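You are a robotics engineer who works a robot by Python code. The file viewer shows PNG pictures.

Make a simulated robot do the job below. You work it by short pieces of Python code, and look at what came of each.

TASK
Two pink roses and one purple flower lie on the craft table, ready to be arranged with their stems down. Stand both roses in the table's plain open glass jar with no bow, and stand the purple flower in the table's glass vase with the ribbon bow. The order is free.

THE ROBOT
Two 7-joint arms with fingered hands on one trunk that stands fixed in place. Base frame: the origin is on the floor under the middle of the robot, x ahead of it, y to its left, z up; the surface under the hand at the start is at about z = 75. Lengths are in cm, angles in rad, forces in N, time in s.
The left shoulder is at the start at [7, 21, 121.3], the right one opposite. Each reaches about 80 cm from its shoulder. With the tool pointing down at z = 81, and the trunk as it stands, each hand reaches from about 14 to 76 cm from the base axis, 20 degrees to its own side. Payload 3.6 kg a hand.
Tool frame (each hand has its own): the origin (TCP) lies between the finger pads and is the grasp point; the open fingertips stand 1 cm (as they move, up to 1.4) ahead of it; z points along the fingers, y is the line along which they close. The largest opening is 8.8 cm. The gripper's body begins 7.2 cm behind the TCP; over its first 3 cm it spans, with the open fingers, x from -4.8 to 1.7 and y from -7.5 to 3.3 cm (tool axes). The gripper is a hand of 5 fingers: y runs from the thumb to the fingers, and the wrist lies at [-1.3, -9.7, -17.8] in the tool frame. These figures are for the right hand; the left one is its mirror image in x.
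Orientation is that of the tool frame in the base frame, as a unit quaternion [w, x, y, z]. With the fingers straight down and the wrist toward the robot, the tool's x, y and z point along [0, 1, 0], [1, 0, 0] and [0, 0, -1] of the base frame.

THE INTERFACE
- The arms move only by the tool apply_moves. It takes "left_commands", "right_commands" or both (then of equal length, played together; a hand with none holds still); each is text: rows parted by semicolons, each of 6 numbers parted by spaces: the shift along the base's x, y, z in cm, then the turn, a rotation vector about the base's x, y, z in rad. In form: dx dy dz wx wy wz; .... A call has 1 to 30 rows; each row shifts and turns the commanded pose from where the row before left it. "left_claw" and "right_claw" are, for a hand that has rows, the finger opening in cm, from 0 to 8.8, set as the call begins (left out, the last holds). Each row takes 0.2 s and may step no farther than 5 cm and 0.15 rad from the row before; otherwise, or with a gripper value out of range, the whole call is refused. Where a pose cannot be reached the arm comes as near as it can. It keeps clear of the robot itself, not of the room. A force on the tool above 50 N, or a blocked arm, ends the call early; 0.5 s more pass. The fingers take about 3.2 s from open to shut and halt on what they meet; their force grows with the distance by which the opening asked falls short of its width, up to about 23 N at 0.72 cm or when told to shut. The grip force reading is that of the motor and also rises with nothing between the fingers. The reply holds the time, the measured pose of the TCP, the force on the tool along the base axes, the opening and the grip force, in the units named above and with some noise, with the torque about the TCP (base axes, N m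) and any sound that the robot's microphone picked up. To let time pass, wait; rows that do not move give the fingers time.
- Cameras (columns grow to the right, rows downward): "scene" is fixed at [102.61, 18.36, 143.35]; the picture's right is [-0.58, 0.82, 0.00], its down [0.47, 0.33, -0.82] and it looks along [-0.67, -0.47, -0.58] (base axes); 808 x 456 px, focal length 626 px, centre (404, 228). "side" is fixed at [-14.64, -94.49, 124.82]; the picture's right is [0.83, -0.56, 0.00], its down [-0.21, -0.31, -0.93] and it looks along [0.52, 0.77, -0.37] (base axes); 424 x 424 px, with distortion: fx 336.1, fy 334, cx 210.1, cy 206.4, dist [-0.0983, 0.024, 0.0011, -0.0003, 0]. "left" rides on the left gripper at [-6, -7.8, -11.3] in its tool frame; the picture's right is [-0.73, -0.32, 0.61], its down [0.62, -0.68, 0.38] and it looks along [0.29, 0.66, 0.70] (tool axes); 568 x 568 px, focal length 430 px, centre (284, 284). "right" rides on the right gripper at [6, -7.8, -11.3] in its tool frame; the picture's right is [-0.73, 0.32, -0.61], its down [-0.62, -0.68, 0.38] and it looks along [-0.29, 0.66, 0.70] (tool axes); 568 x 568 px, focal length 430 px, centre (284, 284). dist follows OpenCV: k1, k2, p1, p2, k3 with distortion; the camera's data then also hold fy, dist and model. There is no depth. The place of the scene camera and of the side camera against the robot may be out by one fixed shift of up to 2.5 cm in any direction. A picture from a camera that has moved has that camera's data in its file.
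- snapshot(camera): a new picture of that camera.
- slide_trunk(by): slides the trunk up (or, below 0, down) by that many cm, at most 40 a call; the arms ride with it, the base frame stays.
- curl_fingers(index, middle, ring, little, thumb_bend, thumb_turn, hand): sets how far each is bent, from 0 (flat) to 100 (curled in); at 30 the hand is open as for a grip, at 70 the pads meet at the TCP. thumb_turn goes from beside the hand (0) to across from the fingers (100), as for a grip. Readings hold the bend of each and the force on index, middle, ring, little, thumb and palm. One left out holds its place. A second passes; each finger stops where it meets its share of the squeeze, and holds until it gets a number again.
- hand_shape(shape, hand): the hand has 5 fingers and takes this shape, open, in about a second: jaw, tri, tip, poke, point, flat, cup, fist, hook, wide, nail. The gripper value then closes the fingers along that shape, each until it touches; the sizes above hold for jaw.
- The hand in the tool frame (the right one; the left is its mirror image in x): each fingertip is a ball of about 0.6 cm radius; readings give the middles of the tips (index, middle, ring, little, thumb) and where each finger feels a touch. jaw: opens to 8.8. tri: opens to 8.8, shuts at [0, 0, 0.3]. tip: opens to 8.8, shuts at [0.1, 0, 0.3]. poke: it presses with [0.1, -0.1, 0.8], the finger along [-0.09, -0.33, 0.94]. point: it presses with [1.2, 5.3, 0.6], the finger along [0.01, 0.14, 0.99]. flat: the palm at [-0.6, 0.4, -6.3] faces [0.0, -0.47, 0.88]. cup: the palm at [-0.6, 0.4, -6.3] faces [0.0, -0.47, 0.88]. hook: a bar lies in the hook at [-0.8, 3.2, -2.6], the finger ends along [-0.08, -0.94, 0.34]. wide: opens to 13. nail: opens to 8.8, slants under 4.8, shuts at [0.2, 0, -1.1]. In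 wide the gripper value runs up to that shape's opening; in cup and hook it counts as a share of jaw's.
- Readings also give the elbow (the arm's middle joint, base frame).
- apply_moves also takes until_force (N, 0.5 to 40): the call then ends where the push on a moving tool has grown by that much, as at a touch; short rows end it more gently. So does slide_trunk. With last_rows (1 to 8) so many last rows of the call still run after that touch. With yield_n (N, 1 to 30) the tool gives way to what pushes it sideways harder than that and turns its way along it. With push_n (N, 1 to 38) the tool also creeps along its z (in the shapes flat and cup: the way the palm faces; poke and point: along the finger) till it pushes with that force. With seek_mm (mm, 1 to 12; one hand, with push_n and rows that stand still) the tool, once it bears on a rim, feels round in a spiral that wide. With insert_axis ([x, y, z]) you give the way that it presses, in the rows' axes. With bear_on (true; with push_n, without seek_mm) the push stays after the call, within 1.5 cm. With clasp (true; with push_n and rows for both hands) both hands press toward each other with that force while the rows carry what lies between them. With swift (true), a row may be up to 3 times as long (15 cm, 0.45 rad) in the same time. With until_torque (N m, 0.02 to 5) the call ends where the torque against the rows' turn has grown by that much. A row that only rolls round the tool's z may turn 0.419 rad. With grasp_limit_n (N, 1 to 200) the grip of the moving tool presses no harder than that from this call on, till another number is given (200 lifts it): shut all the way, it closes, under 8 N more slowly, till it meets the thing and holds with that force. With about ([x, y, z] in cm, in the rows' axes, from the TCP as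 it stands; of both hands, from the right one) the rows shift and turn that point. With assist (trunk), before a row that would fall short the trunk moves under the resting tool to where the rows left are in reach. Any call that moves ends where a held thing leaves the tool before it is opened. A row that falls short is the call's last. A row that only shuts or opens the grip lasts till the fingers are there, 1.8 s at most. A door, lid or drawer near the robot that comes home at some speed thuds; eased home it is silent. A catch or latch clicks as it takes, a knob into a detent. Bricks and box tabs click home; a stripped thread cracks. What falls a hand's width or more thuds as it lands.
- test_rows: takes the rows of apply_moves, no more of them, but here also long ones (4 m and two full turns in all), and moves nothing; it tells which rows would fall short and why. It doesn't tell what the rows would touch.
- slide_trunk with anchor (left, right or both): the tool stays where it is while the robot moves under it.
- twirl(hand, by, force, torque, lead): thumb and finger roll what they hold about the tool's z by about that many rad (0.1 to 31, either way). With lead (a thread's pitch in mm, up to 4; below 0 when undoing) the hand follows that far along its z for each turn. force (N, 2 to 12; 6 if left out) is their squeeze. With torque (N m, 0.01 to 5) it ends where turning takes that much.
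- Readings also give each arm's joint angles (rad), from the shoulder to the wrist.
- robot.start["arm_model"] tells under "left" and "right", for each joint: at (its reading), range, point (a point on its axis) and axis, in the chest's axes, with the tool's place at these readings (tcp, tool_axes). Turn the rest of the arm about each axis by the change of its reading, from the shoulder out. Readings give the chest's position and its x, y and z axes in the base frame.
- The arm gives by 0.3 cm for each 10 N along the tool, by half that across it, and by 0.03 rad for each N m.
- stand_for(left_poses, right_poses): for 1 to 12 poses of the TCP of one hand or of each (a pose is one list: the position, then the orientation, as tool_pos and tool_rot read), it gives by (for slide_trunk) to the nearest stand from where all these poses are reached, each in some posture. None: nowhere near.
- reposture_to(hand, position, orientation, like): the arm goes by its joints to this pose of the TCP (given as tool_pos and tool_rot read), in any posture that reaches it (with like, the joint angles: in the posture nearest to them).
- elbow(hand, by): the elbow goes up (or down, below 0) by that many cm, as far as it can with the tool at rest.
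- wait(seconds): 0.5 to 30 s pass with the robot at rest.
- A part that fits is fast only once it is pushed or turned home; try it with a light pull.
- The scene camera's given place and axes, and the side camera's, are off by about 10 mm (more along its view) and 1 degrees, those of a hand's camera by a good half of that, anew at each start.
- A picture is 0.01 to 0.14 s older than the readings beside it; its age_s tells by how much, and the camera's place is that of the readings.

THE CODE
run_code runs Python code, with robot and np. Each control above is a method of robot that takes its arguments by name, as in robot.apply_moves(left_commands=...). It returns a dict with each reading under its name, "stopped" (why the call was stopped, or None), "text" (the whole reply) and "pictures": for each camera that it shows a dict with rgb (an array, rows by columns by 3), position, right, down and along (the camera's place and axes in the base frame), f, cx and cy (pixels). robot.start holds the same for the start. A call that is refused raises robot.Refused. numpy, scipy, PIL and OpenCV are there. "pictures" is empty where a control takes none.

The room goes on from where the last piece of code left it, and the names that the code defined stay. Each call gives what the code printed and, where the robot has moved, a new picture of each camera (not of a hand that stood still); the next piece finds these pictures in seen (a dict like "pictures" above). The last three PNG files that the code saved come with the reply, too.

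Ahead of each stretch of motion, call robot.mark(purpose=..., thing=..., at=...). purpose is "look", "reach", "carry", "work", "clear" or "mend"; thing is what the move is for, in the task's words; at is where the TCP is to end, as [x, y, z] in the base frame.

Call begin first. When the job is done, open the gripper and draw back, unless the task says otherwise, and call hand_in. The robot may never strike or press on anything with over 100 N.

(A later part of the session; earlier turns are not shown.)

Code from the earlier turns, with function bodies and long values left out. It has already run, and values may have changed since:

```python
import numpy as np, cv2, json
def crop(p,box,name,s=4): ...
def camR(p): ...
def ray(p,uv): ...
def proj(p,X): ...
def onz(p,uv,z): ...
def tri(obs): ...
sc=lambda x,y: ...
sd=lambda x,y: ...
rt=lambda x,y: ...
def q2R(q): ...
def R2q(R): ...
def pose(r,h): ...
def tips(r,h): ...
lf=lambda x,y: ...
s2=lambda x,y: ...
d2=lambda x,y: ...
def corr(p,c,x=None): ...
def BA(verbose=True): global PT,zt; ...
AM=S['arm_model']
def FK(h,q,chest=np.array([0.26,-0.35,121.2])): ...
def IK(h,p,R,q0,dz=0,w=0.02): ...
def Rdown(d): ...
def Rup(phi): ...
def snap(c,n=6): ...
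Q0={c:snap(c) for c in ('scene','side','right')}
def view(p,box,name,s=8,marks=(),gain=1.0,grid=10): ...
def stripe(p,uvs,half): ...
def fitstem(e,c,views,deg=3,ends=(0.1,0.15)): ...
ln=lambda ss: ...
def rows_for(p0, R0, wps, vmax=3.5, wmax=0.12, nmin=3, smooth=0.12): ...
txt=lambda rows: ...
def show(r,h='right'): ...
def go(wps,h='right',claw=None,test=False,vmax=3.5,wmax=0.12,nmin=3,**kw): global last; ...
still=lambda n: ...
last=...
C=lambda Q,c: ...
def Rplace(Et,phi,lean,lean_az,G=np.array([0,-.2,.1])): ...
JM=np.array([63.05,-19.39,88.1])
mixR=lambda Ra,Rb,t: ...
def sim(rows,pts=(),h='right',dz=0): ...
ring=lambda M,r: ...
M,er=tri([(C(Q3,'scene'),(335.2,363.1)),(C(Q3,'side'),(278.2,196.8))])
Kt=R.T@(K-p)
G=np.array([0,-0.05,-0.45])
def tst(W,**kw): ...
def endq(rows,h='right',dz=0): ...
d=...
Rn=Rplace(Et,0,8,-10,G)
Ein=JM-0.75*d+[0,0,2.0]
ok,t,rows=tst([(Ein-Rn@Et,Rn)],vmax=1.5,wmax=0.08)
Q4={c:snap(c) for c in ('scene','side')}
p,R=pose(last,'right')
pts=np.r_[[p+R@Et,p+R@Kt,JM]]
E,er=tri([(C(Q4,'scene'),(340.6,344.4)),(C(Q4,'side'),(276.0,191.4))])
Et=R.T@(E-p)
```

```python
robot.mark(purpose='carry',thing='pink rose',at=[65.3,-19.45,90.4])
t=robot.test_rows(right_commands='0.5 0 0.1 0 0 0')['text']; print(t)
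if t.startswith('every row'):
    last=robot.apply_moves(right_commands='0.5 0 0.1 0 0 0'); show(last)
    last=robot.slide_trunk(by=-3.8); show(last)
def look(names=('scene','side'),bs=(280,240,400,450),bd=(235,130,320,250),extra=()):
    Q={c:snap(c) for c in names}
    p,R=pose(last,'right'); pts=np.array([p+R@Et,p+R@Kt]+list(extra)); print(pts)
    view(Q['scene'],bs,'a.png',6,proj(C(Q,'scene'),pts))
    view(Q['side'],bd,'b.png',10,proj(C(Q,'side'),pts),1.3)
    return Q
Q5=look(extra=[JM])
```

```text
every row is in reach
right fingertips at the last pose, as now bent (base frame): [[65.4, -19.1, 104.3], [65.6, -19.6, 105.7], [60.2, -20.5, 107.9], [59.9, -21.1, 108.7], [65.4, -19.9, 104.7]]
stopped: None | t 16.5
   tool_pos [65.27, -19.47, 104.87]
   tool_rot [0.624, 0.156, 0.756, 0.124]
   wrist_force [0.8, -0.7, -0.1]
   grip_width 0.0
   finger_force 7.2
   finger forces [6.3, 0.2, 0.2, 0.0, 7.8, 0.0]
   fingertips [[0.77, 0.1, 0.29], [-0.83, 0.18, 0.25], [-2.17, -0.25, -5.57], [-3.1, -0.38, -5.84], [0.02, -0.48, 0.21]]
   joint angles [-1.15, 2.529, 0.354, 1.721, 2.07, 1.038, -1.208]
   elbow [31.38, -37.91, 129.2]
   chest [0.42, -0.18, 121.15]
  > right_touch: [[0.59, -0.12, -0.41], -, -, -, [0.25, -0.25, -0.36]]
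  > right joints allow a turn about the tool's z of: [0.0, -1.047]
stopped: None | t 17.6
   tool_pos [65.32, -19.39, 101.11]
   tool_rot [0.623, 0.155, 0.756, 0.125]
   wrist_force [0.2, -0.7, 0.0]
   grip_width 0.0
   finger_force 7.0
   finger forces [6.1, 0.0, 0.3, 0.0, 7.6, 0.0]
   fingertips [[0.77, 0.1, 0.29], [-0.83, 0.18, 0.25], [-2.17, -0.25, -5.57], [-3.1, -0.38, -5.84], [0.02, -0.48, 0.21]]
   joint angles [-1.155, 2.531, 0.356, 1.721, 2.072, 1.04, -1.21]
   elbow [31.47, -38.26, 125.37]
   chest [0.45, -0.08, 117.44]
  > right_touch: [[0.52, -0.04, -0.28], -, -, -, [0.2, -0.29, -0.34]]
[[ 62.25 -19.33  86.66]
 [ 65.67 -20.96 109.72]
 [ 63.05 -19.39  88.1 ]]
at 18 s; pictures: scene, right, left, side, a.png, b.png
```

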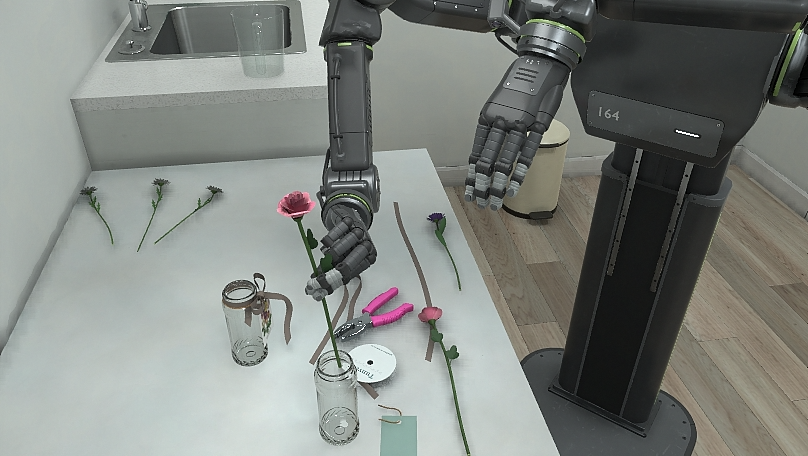

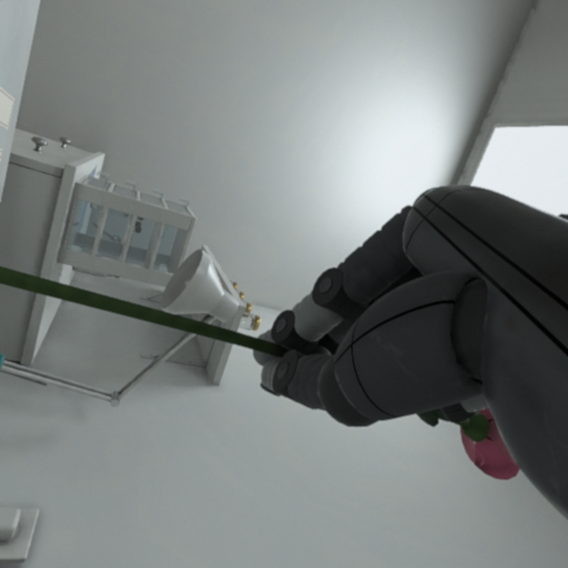

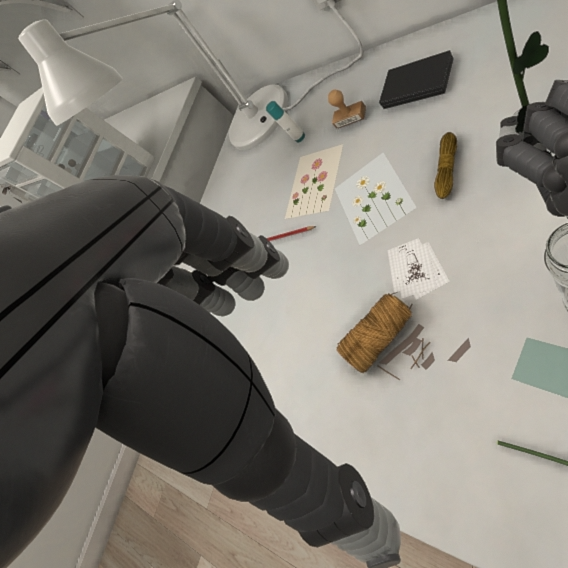

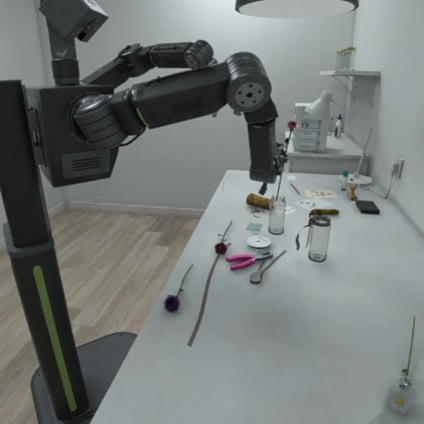

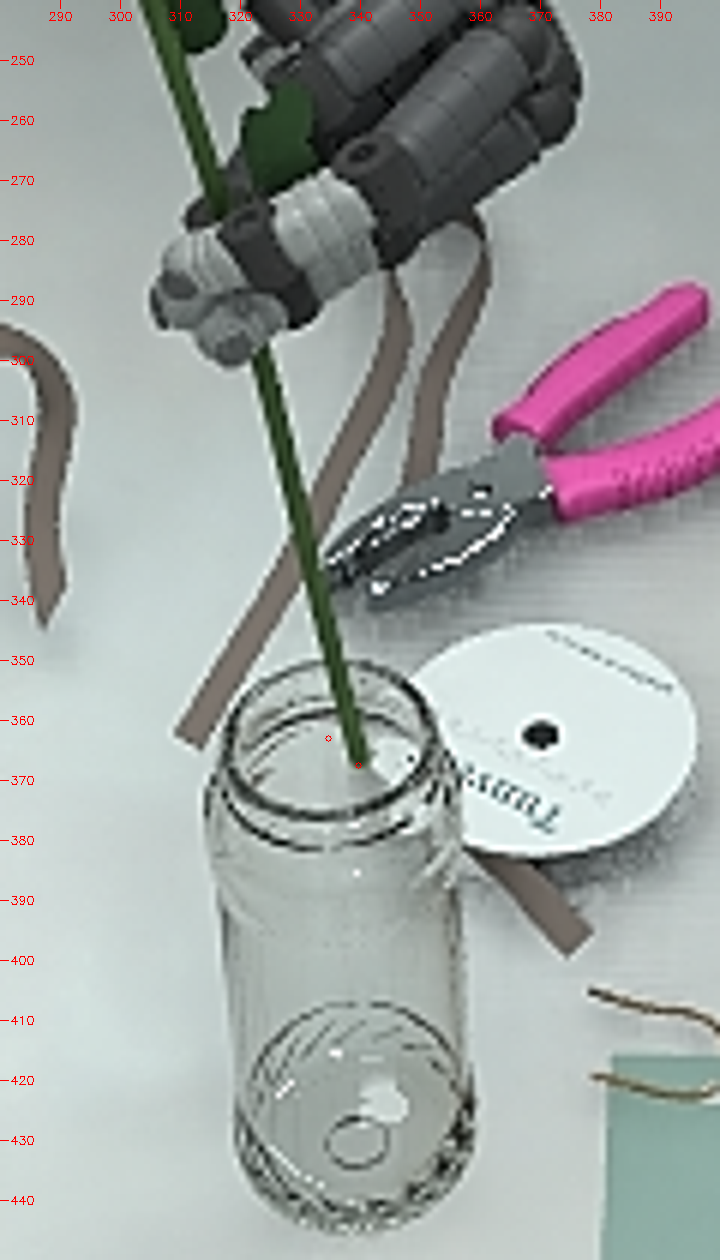

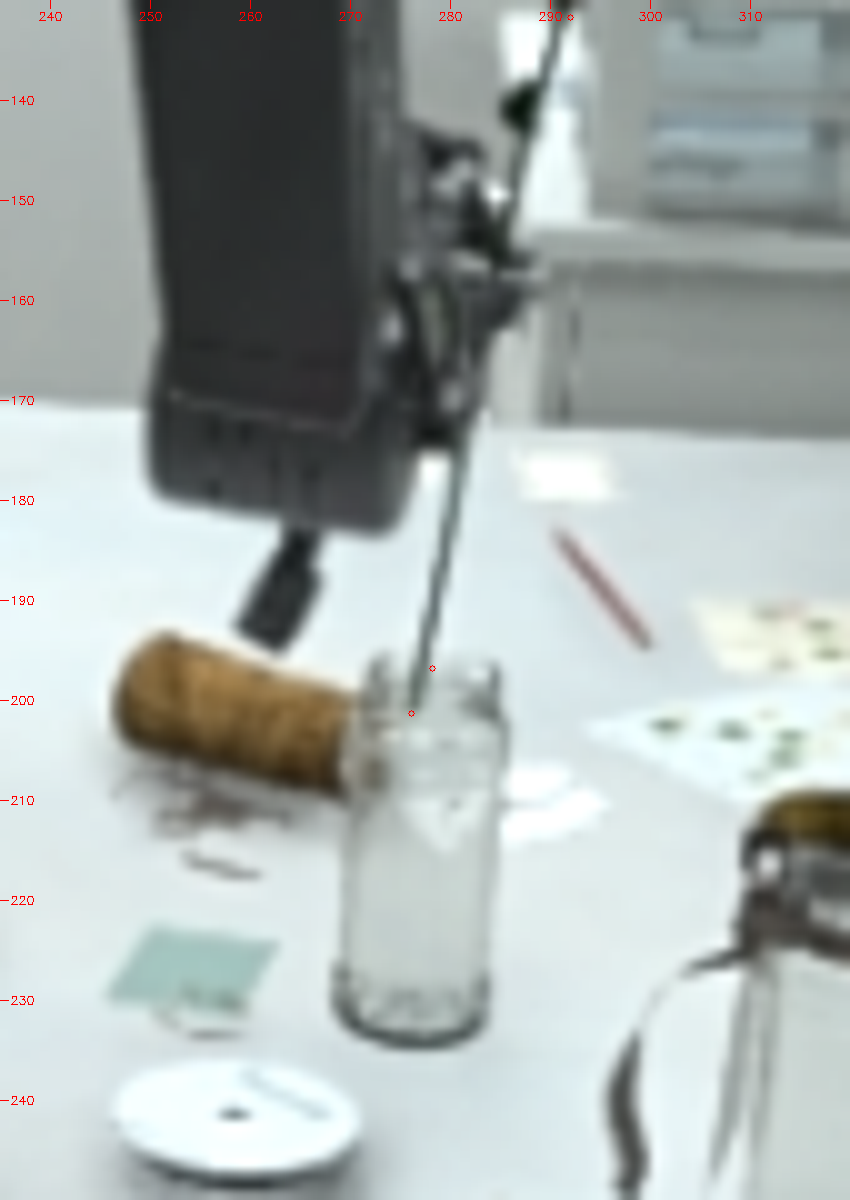

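```python
robot.mark(purpose='carry',thing='pink rose',at=[65.3,-19.4,90.35])
last=robot.slide_trunk(by=-10.75,until_force=2.5); show(last)
Q6=look(bs=(280,270,400,456),bd=(235,140,330,270),extra=[JM])
```

```text
stopped: None | t 24.9
   tool_pos [65.24, -19.29, 90.51]
   tool_rot [0.623, 0.155, 0.756, 0.125]
   wrist_force [-0.6, -0.3, -0.1]
   grip_width 0.0
   finger_force 6.7
   finger forces [5.5, 0.0, 0.1, 0.2, 7.5, 0.1]
   fingertips [[0.71, 0.25, 0.35], [-0.83, 0.18, 0.25], [-2.17, -0.25, -5.57], [-3.1, -0.38, -5.84], [0.02, -0.27, 0.26]]
   joint angles [-1.157, 2.531, 0.358, 1.717, 2.072, 1.038, -1.21]
   elbow [31.44, -37.84, 114.69]
   chest [0.43, -0.12, 106.91]
  > right_touch: [[0.54, 0.05, -0.2], -, -, -, [0.17, -0.14, -0.15]]
[[ 62.17 -19.23  76.06]
 [ 65.59 -20.86  99.12]
 [ 63.05 -19.39  88.1 ]]
at 25 s; pictures: scene, right, left, side, a.png, b.png
```

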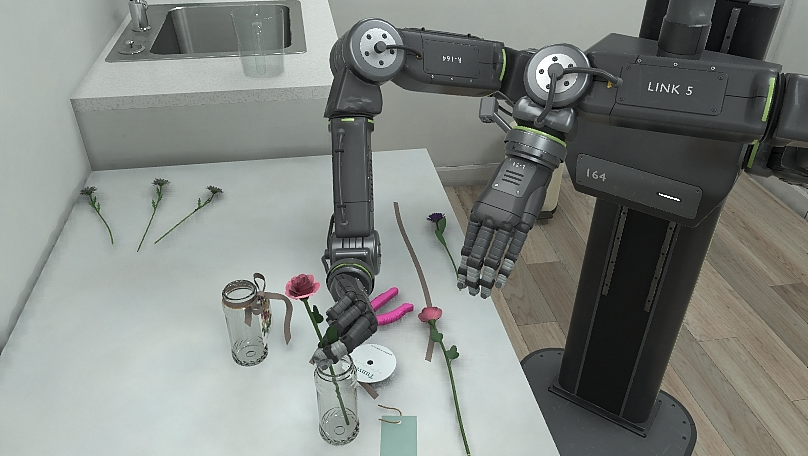

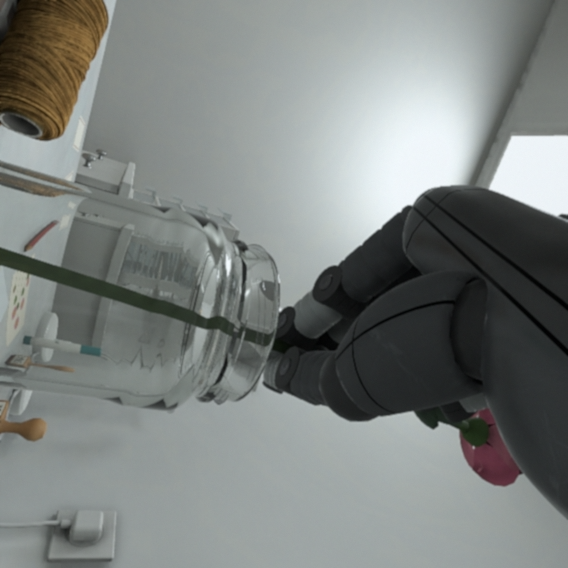

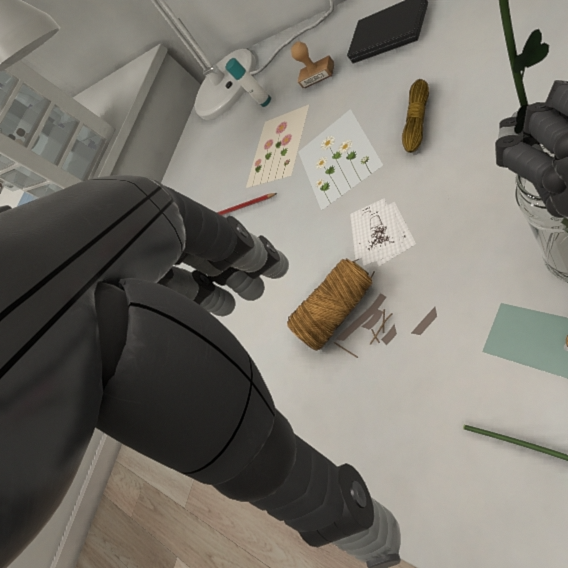

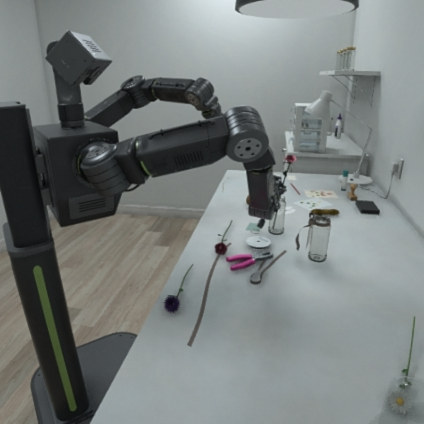

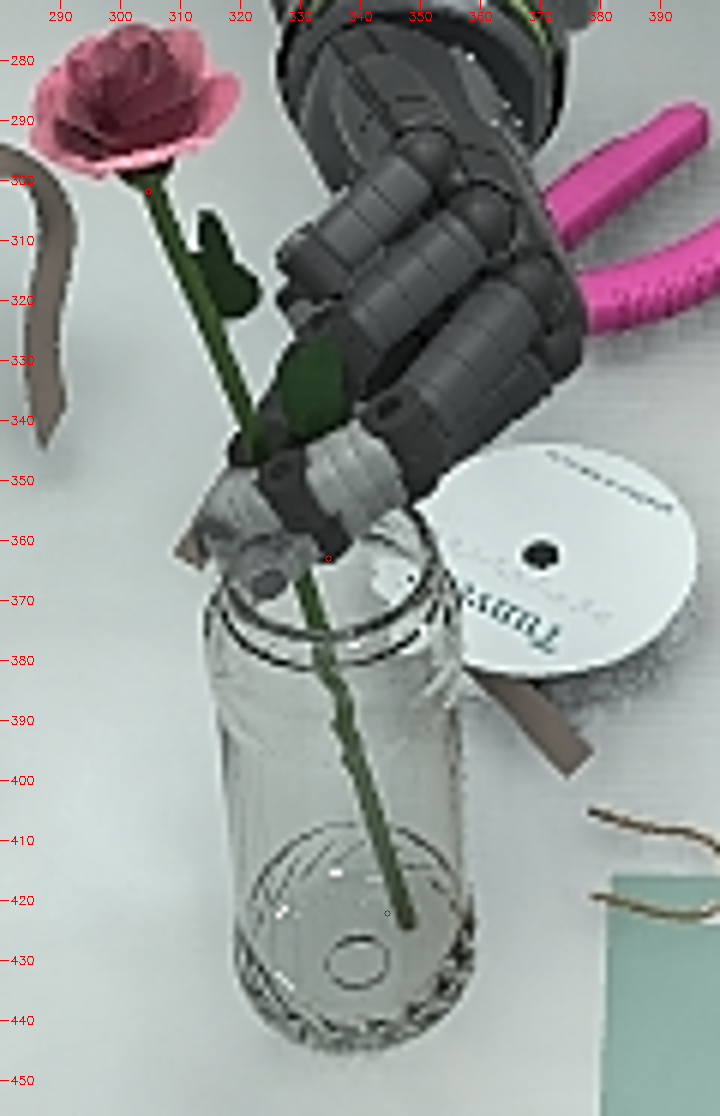

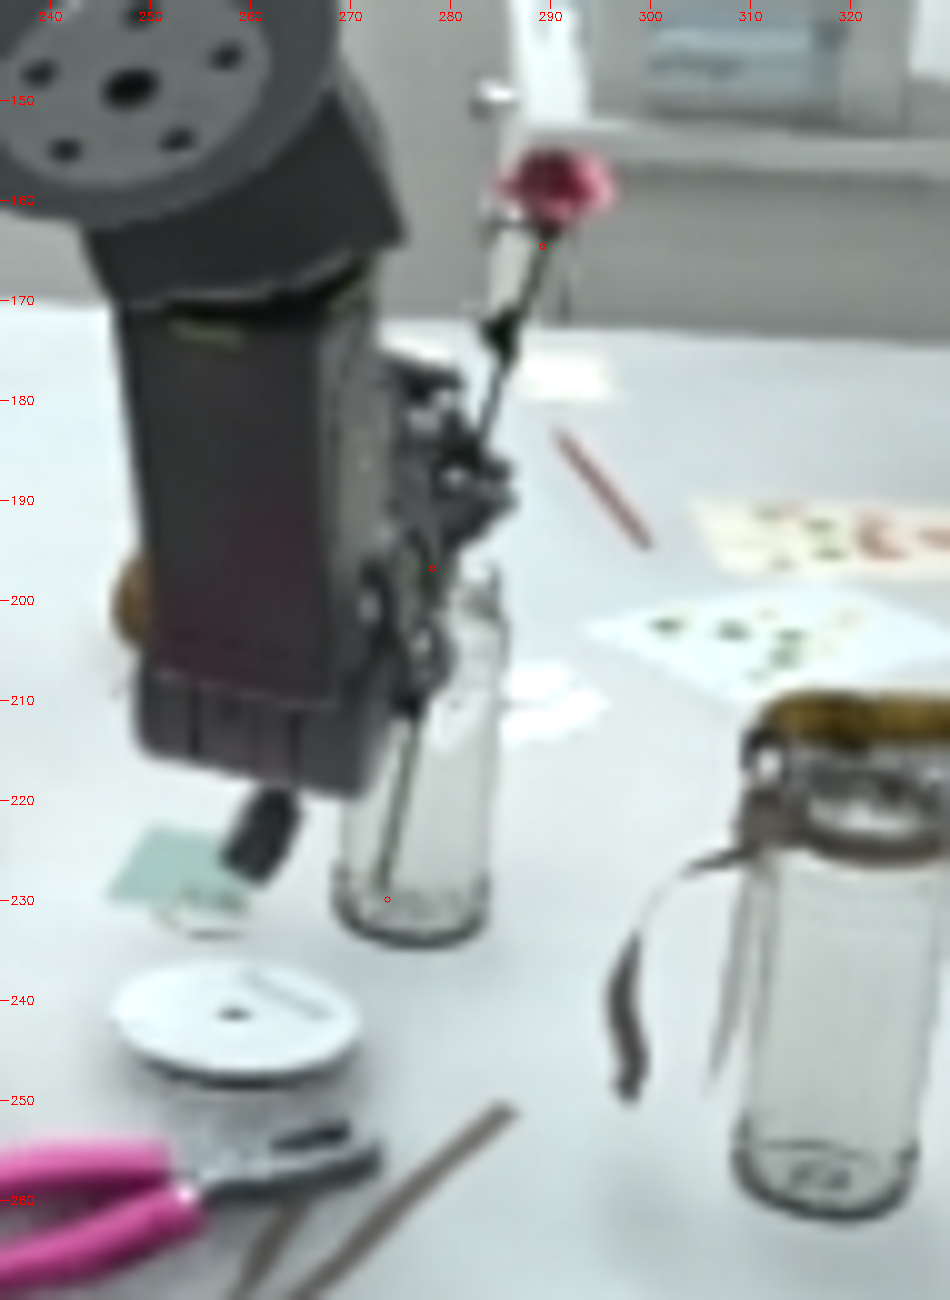

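```python
p,R=pose(last,'right')
robot.mark(purpose='clear',thing='pink rose',at=[float(v) for v in p-R[:,2]*8])
last=robot.apply_moves(right_commands=still(1),right_claw=3.2); show(last)
Q7=look(bs=(260,270,400,456),bd=(235,140,330,270),extra=[JM])
view(Q0['scene'],(405,200,485,380),'c.png',8,(),1.2)
```

```text
stopped: None | t 26.9
   tool_pos [65.24, -19.28, 90.51]
   tool_rot [0.623, 0.155, 0.756, 0.125]
   wrist_force [0.2, -0.8, -0.3]
   grip_width 3.18
   finger_force 0.1
   finger forces [0.0, 0.0, 0.0, 0.0, 0.1, 0.0]
   fingertips [[0.67, 2.22, 0.38], [-0.68, 2.21, 0.29], [-2.17, -0.63, -4.67], [-3.19, -0.65, -5.18], [-0.04, -2.25, 0.2]]
   joint angles [-1.157, 2.531, 0.358, 1.717, 2.072, 1.038, -1.21]
   elbow [31.44, -37.84, 114.69]
   chest [0.43, -0.11, 106.92]
  > right joints allow a turn about the tool's z of: [0.0, -1.047]
[[ 62.17 -19.22  76.06]
 [ 65.59 -20.85  99.12]
 [ 63.05 -19.39  88.1 ]]
at 27 s; pictures: scene, right, side, a.png, b.png, c.png
```

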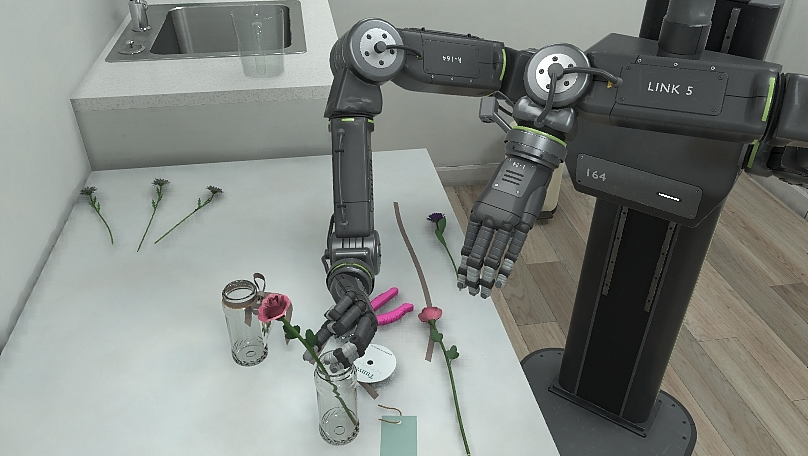

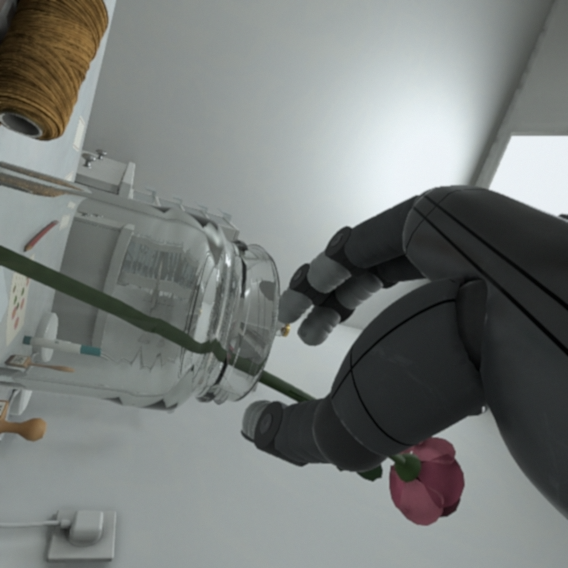

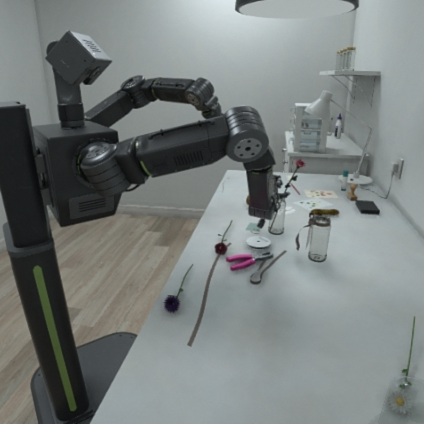

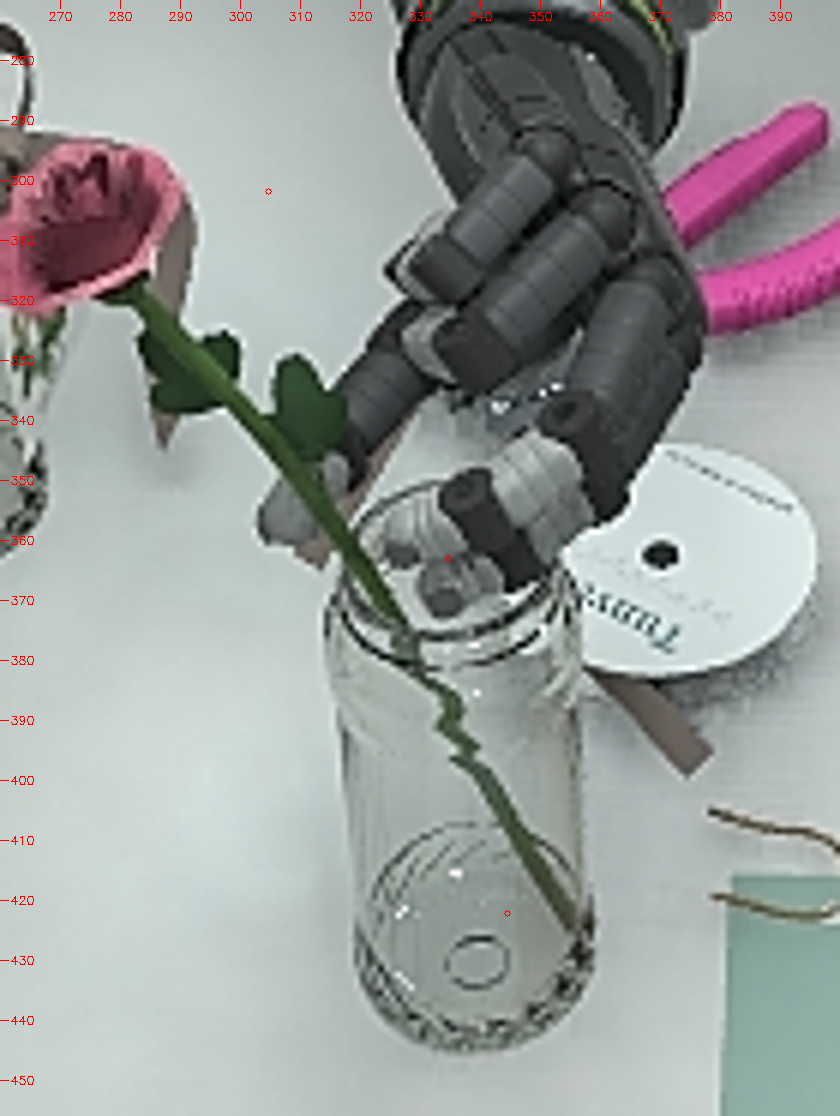

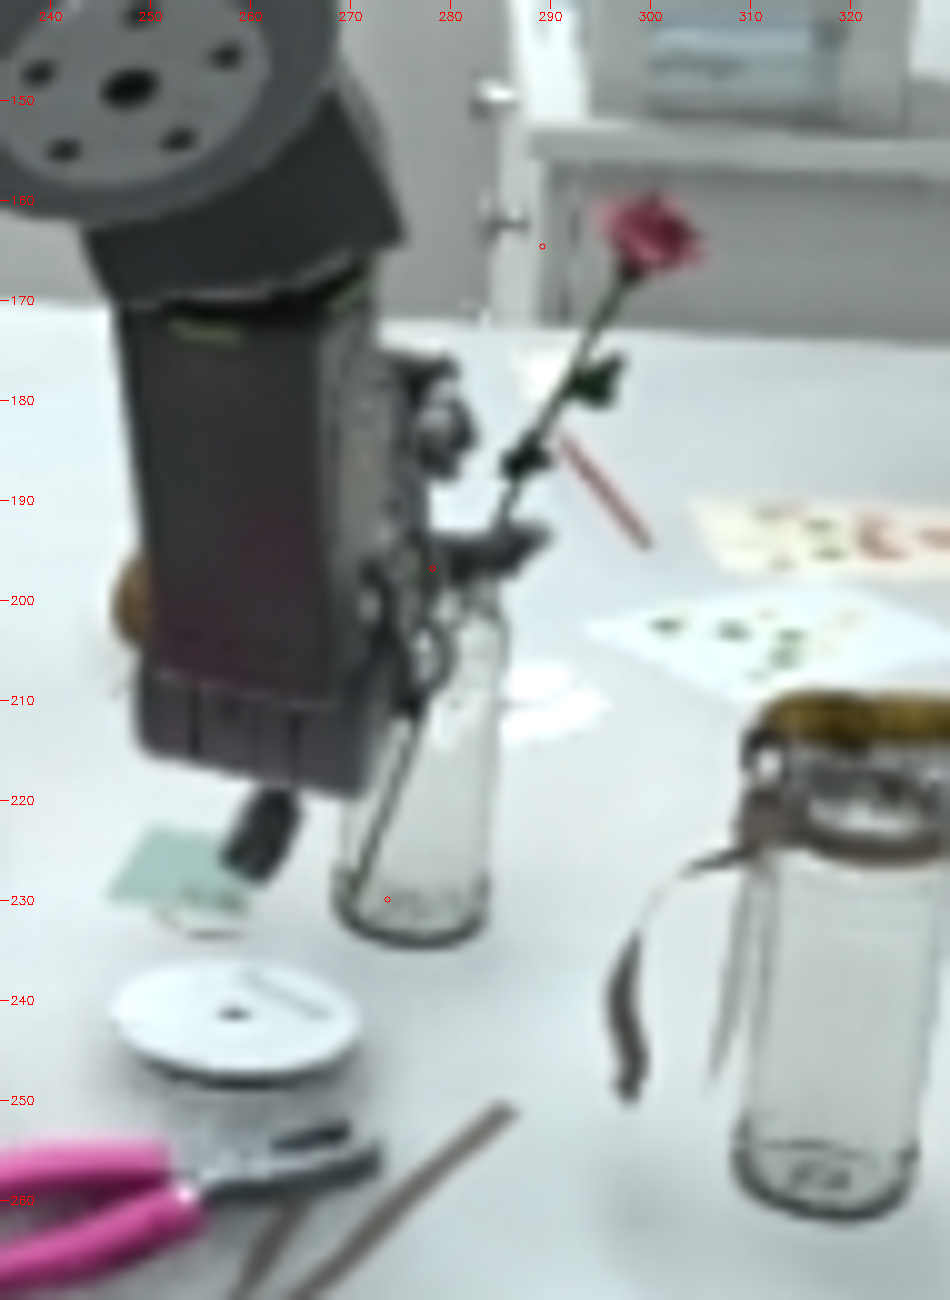

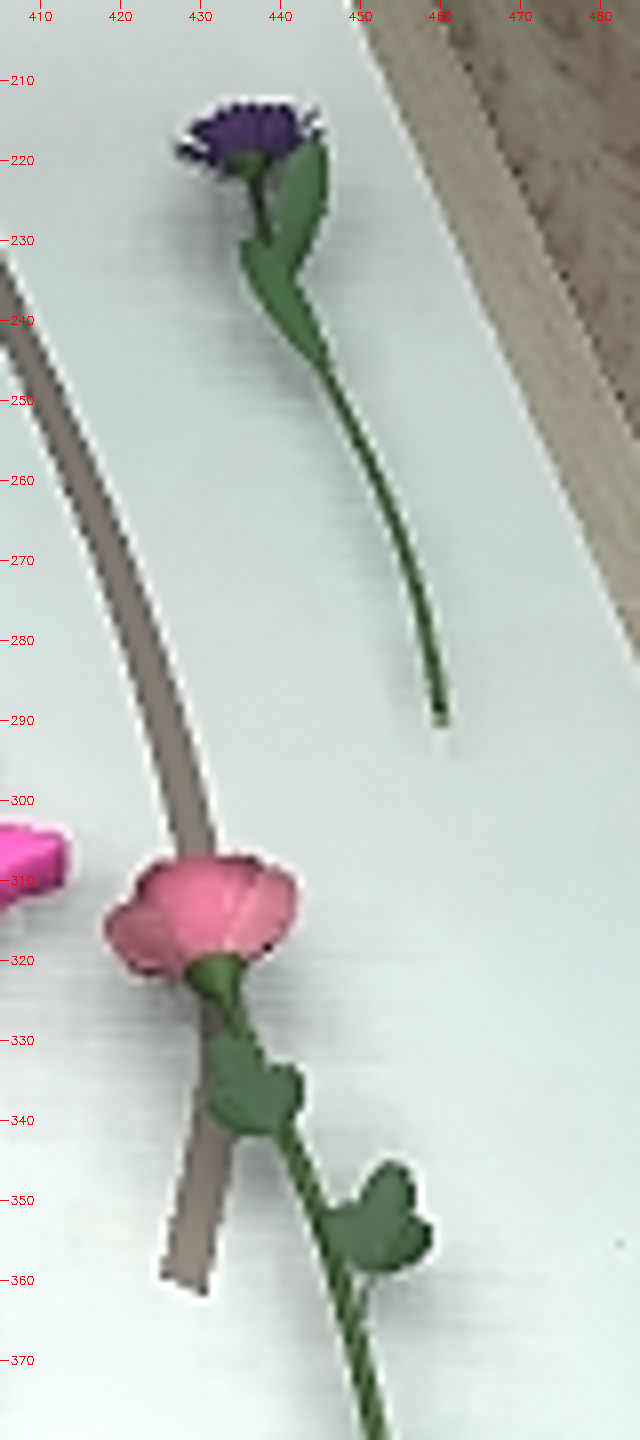

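```python
rng=np.random.default_rng(0)
def allsol(h,p,R,dz,n=60):
    rg=np.array(AM[h]['range']); out=[]
    for i in range(n):
        q0=rng.uniform(rg[:,0],rg[:,1]); q,e,js=IK(h,np.array(p,float),R,q0,dz,w=0.002)
        if e<0.1: out.append((q,js[3],np.min(np.minimum(q-rg[:,0],rg[:,1]-q))))
    return out
def summ(name,h,p,R,dz,n=60):
    o=allsol(h,p,R,dz,n); print(name,'dz',dz)
    for sb in (0,1):
        for wb in (0,1):
            g=[x for x in o if (x[0][1]>1.57)==sb and (x[0][5]>0)==wb]
            if g:
                g.sort(key=lambda x:x[1][1]); b=max(g,key=lambda x:x[2])
                print('   j2>90' if sb else '   j2<90','j6+' if wb else 'j6-',len(g),'best',b[0],b[1],round(b[2],2),'elbow y',round(g[0][1][1]),round(g[-1][1][1]))
Ett=np.array([13.8,-5.4,0.3])
for dz in (0,5):
    summ('B','right',[45,-13.3,76.2],Rdown([.7,.71]),dz,30)
    summ('P','right',[17,-31,76.4],Rdown([.7,.71]),dz,30)
    summ('Pflip','right',[17,-31,76.4],Rdown([-.7,-.71]),dz,30)
    summ('jarlo','right',[63,-18,90.5],Rplace(Ett,-25,8,70),dz,30)
summ('Bleft','left',[45,-13.3,76.2],Rdown([.7,.71]),-14.3,30)
```

```text
B dz 0
   j2<90 j6- 6 best [ 1.47  0.24 -2.43  1.74  0.84 -1.3   2.7 ] [ 36.93 -26.5  116.18] 0.12 elbow y -29 -9
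   j2<90 j6+ 6 best [ 1.44  0.27 -2.38  1.74 -2.33  1.33 -0.48] [ 36.63 -27.35 115.41] 0.09 elbow y -29 -10
P dz 0
   j2<90 j6- 11 best [-1.07  0.55 -0.1   2.39 -0.51 -1.13  1.53] [-14.64 -37.13 106.17] 0.08 elbow y -48 -10
   j2<90 j6+ 2 best [-0.81  1.09 -0.57  2.39  2.67  1.41 -1.08] [ -2.61 -47.63 108.66] 0.0 elbow y -48 -48
   j2>90 j6- 2 best [ 2.34  2.05  2.57  2.39 -0.47 -1.41  2.07] [ -2.4  -47.74 108.74] 0.0 elbow y -48 -48
   j2>90 j6+ 4 best [ 2.34  2.05  2.57  2.39  2.67  1.41 -1.07] [ -2.4  -47.74 108.73] 0.0 elbow y -48 -48
Pflip dz 0
   j2<90 j6- 7 best [ 1.11  1.42 -2.15  2.05  1.75 -0.85 -2.03] [ 12.69 -51.15 116.72] 0.42 elbow y -51 -15
   j2<90 j6+ 15 best [ 0.5   1.44 -1.49  2.05 -1.45  0.94  1.13] [ 10.55 -51.24 115.37] 0.46 elbow y -51 -17
   j2>90 j6- 1 best [ 2.97  1.76  2.4   2.05  1.61 -1.06 -2.  ] [  7.81 -51.   113.43] 0.0 elbow y -51 -51
   j2>90 j6+ 1 best [ 2.97  1.76  2.4   2.05 -1.53  1.06  1.14] [  7.81 -50.99 113.42] 0.0 elbow y -51 -51
jarlo dz 0
   j2<90 j6- 9 best [ 0.49  0.61 -1.02  1.5  -1.39 -0.65  0.78] [ 20.89 -36.66  98.51] 0.76 elbow y -38 -18
   j2<90 j6+ 9 best [ 0.56  0.64 -1.14  1.5   1.81  0.72 -2.34] [ 22.05 -37.38  99.78] 0.66 elbow y -38 -14
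B dz 5
   j2<90 j6- 7 best [-0.04 -0.23 -0.2   1.58 -0.79 -1.24  1.07] [  8.73 -13.71  96.42] 0.17 elbow y -30 -11
   j2<90 j6+ 8 best [ 1.32  0.21 -2.41  1.58 -2.38  1.26 -0.47] [ 35.96 -25.76 116.75] 0.15 elbow y -30 -21
P dz 5
   j2<90 j6- 9 best [-0.94  0.66 -0.27  2.2  -0.57 -1.12  1.74] [-11.19 -39.53 109.44] 0.21 elbow y -48 -15
   j2<90 j6+ 2 best [-0.81  0.89 -0.51  2.2   2.6   1.26 -1.17] [ -5.87 -44.27 110.38] 0.15 elbow y -48 -44
   j2>90 j6+ 2 best [ 2.48  2.13  2.43  2.2   2.64  1.34 -1.03] [ -2.15 -46.29 110.89] 0.08 elbow y -47 -46
Pflip dz 5
   j2<90 j6- 5 best [ 0.77  1.3  -1.88  1.88  1.75 -0.8  -2.09] [ 13.89 -50.07 117.96] 0.61 elbow y -50 -16
   j2<90 j6+ 11 best [ 0.66  1.31 -1.75  1.88 -1.42  0.83  1.06] [ 13.15 -50.12 117.57] 0.58 elbow y -50 -16
jarlo dz 5
   j2<90 j6- 8 best [ 0.43  0.5  -0.96  1.29 -1.68 -0.64  1.01] [ 20.23 -33.82 101.45] 0.78 elbow y -36 -17
   j2<90 j6+ 8 best [ 0.28  0.37 -0.65  1.3   1.14  0.46 -2.03] [ 17.47 -30.8   98.91] 0.78 elbow y -36 -19
Bleft dz -14.3
   j2<90 j6- 14 best [ 1.63  0.07 -2.05  1.72  0.85 -0.77  1.3 ] [ 37.81  20.36 107.45] 0.47 elbow y 19 23
   j2<90 j6+ 4 best [ 1.56  0.1  -1.97  1.72 -2.31  0.83 -1.92] [ 37.77  21.32 105.38] 0.5 elbow y 17 23
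at 27 s; pictures: none, as the robot has not moved
```

```python
p,R=pose(last,'right'); RP=Rdown([.74,.67])
W=[(p-R[:,2]*7,R),(np.array([44,-31,88.]),mixR(R,RP,.45)),(np.array([31,-44,83.5]),mixR(R,RP,.92))]
ok,t,rows=tst(W); print(t)
sim(rows,[np.array([6,-7.8,-11.3]),np.array([-1.3,-9.7,-17.8])],dz=-14.3)
rest=np.r_[[np.array([0,0,-5,0,0,0])]*4,rows_for(W[-1][0],W[-1][1],[(np.array([19,-30,81.5]),RP)])]
print(robot.test_rows(right_commands=txt(np.r_[rows,rest][:30]))['text'],len(rows),len(rest))
print(endq(np.r_[rows,rest[:4]],dz=-14.3),endq(np.r_[rows,rest],dz=-14.3))
```

```text
right hand would fall short: row 11, 12, 13, 14, 15, 16, 17, 18, 19, 20, 21 (row 11: joint 4 at its end (1 is at the shoulder); short by 0.6 cm and 0.035 rad; the last pose is in reach with the trunk moved by 5.0 cm; with assist the robot looks for a place from which the rows are in reach)
[ 64.12 -19.28  90.73] [[51.4, -24.1, 84.5], [46.1, -28.6, 91.6]] [-1.15  2.52  0.36  1.76  2.07  1.04 -1.24] 0.0
[ 61.9  -19.27  91.16] [[49.1, -24.1, 84.9], [43.9, -28.6, 92.0]] [-1.14  2.42  0.4   1.86  2.05  1.01 -1.33] 0.0
[ 58.89 -19.53  91.6 ] [[46.0, -24.0, 85.4], [40.7, -28.6, 92.5]] [-1.09  2.35  0.37  1.99  2.08  1.03 -1.42] 0.0
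[ 56.83 -20.53  91.43] [[43.5, -23.9, 85.5], [38.2, -28.5, 92.5]] [-1.06  2.3   0.35  2.09  2.15  1.07 -1.47] 0.0
[ 55.18 -21.86  91.  ] [[41.4, -23.7, 85.5], [36.0, -28.3, 92.4]] [-1.05  2.25  0.33  2.17  2.23  1.12 -1.5 ] 0.0
[ 53.54 -23.2   90.56] [[39.4, -23.5, 85.6], [33.9, -28.2, 92.4]] [-1.04  2.2   0.32  2.24  2.3   1.17 -1.52] 0.0
[ 51.91 -24.53  90.12] [[37.6, -23.3, 85.8], [32.0, -28.0, 92.6]] [-1.04  2.15  0.32  2.3   2.37  1.21 -1.54] 0.0
[ 50.27 -25.87  89.68] [[36.0, -23.2, 86.1], [30.3, -27.9, 92.8]] [-1.03  2.08  0.31  2.36  2.44  1.25 -1.55] 0.0
[ 48.63 -27.21  89.24] [[34.5, -23.1, 86.5], [28.7, -27.8, 93.2]] [-1.02  2.01  0.31  2.42  2.5   1.28 -1.56] 0.0
[ 47.   -28.55  88.8 ] [[33.1, -23.1, 87.0], [27.3, -27.7, 93.6]] [-1.    1.94  0.3   2.47  2.56  1.31 -1.57] 0.0
[ 45.36 -29.89  88.36] [[32.0, -23.2, 87.6], [26.0, -27.8, 94.1]] [-0.98  1.87  0.28  2.51  2.63  1.32 -1.58] 0.17
[ 43.79 -31.25  87.91] [[31.0, -23.5, 88.2], [24.9, -28.0, 94.7]] [-0.95  1.81  0.26  2.51  2.68  1.32 -1.55] 1.25
[ 42.34 -32.66  87.43] [[30.3, -23.9, 88.9], [24.1, -28.4, 95.3]] [-0.9   1.72  0.23  2.51  2.75  1.3  -1.56] 2.1
[ 40.92 -34.08  86.94] [[29.7, -24.5, 89.5], [23.5, -28.9, 95.9]] [-0.83  1.58  0.22  2.51  2.84  1.25 -1.64] 2.76
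[ 39.51 -35.49  86.44] [[29.3, -25.2, 90.2], [22.9, -29.5, 96.5]] [-1.15  1.49  0.54  2.51  2.86  1.24 -1.63] 3.4
[ 38.09 -36.91  85.95] [[28.9, -26.1, 90.8], [22.5, -30.3, 97.2]] [-1.15  1.4   0.52  2.51  2.86  1.23 -1.6 ] 4.23
[ 36.67 -38.33  85.46] [[28.6, -27.2, 91.5], [22.2, -31.3, 97.8]] [-1.15  1.32  0.5   2.51  2.86  1.22 -1.59] 5.21
[ 35.25 -39.75  84.97] [[28.5, -28.4, 92.1], [21.9, -32.5, 98.4]] [-1.15  1.23  0.48  2.51  2.86  1.22 -1.57] 6.32
[ 33.84 -41.16  84.48] [[28.3, -29.9, 92.7], [21.7, -33.8, 99.0]] [-1.15  1.15  0.47  2.51  2.86  1.22 -1.56] 7.55
[ 32.42 -42.58  83.99] [[28.2, -31.5, 93.1], [21.6, -35.3, 99.5]] [-1.15  1.06  0.45  2.51  2.86  1.22 -1.55] 8.89
[ 31.47 -43.53  83.66] [[28.2, -32.7, 93.4], [21.5, -36.4, 99.9]] [-1.15  1.01  0.44  2.51  2.86  1.23 -1.54] 9.85
[ 31.  -44.   83.5] [[28.1, -33.3, 93.6], [21.5, -36.9, 100.0]] [-1.15  0.98  0.44  2.51  2.86  1.23 -1.54] 10.34
right hand would fall short: row 11, 12, 13, 14, 15, 16, 17, 18, 19, 20, 21, 24, 25, 26, 27, 28, 29, 30 (row 11: joint 4 at its end (1 is at the shoulder); short by 0.6 cm and 0.035 rad; another posture of the arm reaches the last pose; with assist the robot looks for a place from which the rows are in reach)
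right fingertips at the last pose, as now bent (base frame): [[27.1, -38.2, 62.1], [26.1, -39.2, 62.2], [22.9, -38.0, 67.1], [22.2, -38.7, 67.6], [23.3, -35.6, 62.0]] 22 12
(array([-0.75,  1.29, -0.25,  2.11,  2.86,  1.08, -1.12]), np.float64(10.34), array([  2.73, -50.45,  98.26])) (array([-0.97,  0.33, -0.06,  2.36,  2.64,  1.13, -1.82]), np.float64(10.34), array([-15.36, -30.98,  88.15]))
at 27 s; pictures: scene, side
```

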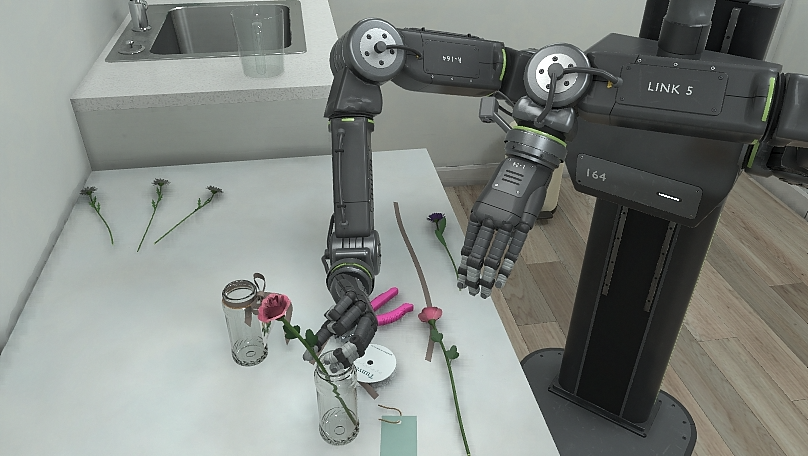

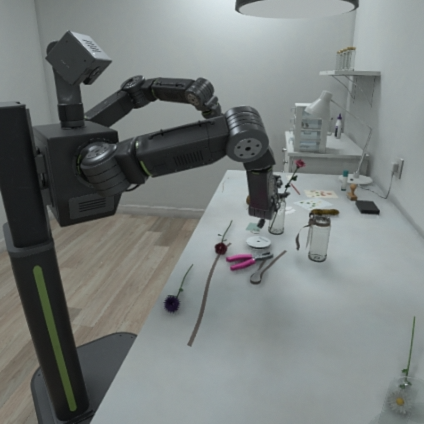

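```python
p,R=pose(last,'right')
W=[(p-R[:,2]*7,R),(np.array([51,-21.5,90.5]),R)]
ok,t,rows=tst(W,vmax=2.5); print(t,endq(rows,dz=-14.3))
if ok:
    robot.mark(purpose='clear',thing='pink rose',at=[51,-21.5,90.5])
    go(W,vmax=2.5)
    Q8={c:snap(c,3) for c in ('right','left')}
    if last['stopped'] is None:
        robot.mark(purpose='reach',thing='purple flower',at=[19,-30,76.4])
        last=robot.slide_trunk(by=20); show(last)
```

```text
every row is in reach (array([-1.  ,  2.16,  0.21,  2.22,  1.93,  1.07, -1.55]), np.float64(0.0), array([ 23.21, -46.41, 114.13]))
stopped: None | t 29.0
   tool_pos [51.13, -21.72, 90.39]
   tool_rot [0.623, 0.155, 0.756, 0.125]
   wrist_force [0.0, -0.2, 0.5]
   grip_width 3.18
   finger_force 0.1
   finger forces [0.0, 0.0, 0.0, 0.0, 0.0, 0.0]
   fingertips [[0.67, 2.22, 0.38], [-0.68, 2.21, 0.29], [-2.13, -0.6, -4.58], [-3.02, -0.69, -5.25], [-0.04, -2.25, 0.2]]
   joint angles [-0.96, 2.196, 0.154, 2.229, 1.936, 1.11, -1.531]
   elbow [23.65, -45.51, 115.04]
   chest [0.26, -0.03, 106.77]
  > right joints allow a turn about the tool's z of: [0.349, -1.222]
stopped: None | t 31.9
   tool_pos [51.06, -21.64, 110.23]
   tool_rot [0.623, 0.155, 0.756, 0.125]
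   wrist_force [-0.8, 0.2, -0.2]
   grip_width 3.18
   finger_force 0.0
   finger forces [0.0, 0.1, 0.0, 0.0, 0.0, 0.0]
   fingertips [[0.67, 2.22, 0.38], [-0.68, 2.21, 0.29], [-2.13, -0.6, -4.58], [-3.02, -0.69, -5.25], [-0.04, -2.25, 0.2]]
   joint angles [-0.96, 2.201, 0.15, 2.231, 1.937, 1.115, -1.532]
   elbow [23.95, -45.56, 134.97]
   chest [0.25, -0.16, 126.68]
at 32 s; pictures: scene, right, left, side
```

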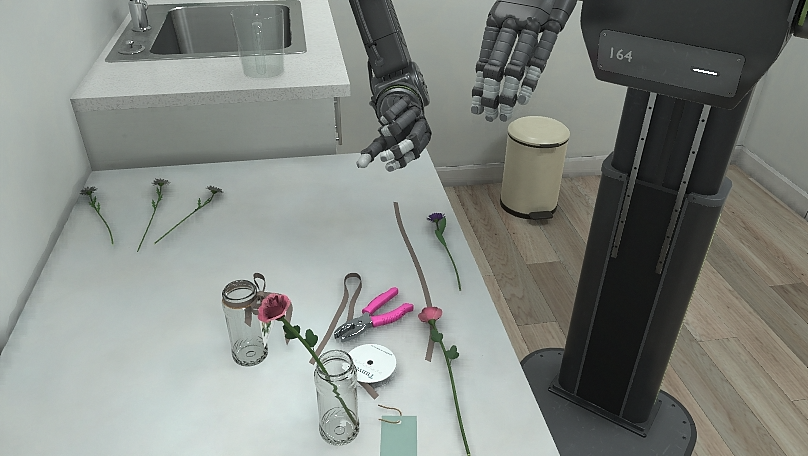

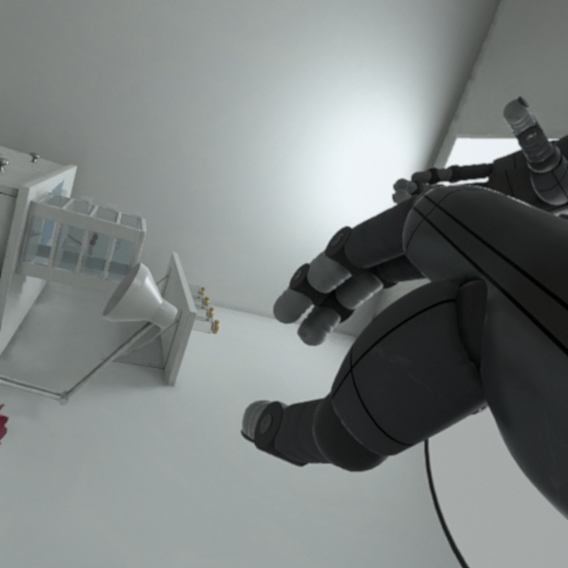

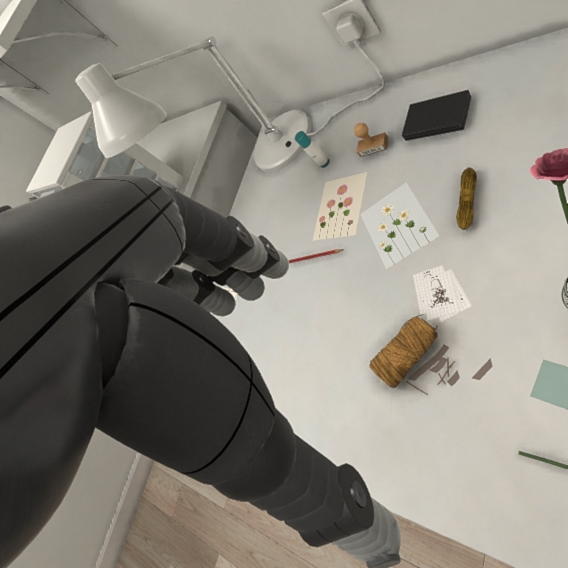

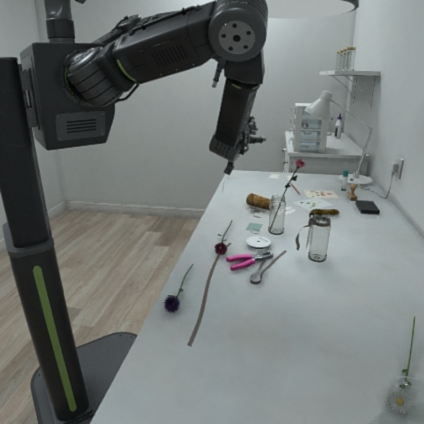

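```python
Q9={c:snap(c,10) for c in ('scene','side')}
e,h_=PT['Pend'],PT['Phead']; LP=np.linalg.norm(h_-e); print(LP)
line=np.array([e+(h_-e)*s/LP for s in (0,5,10,12,14,16,18,LP)])
view(Q9['scene'],(415,205,475,300),'a.png',14,proj(C(Q9,'scene'),line),1.3)
view(Q9['side'],(155,258,205,320),'b.png',20,proj(C(Q9,'side'),line),1.7)
view(Q9['side'],(205,212,245,262),'c.png',22,(),1.5)
```

```text
20.736104519678534
at 32 s; pictures: a.png, b.png, c.png
```

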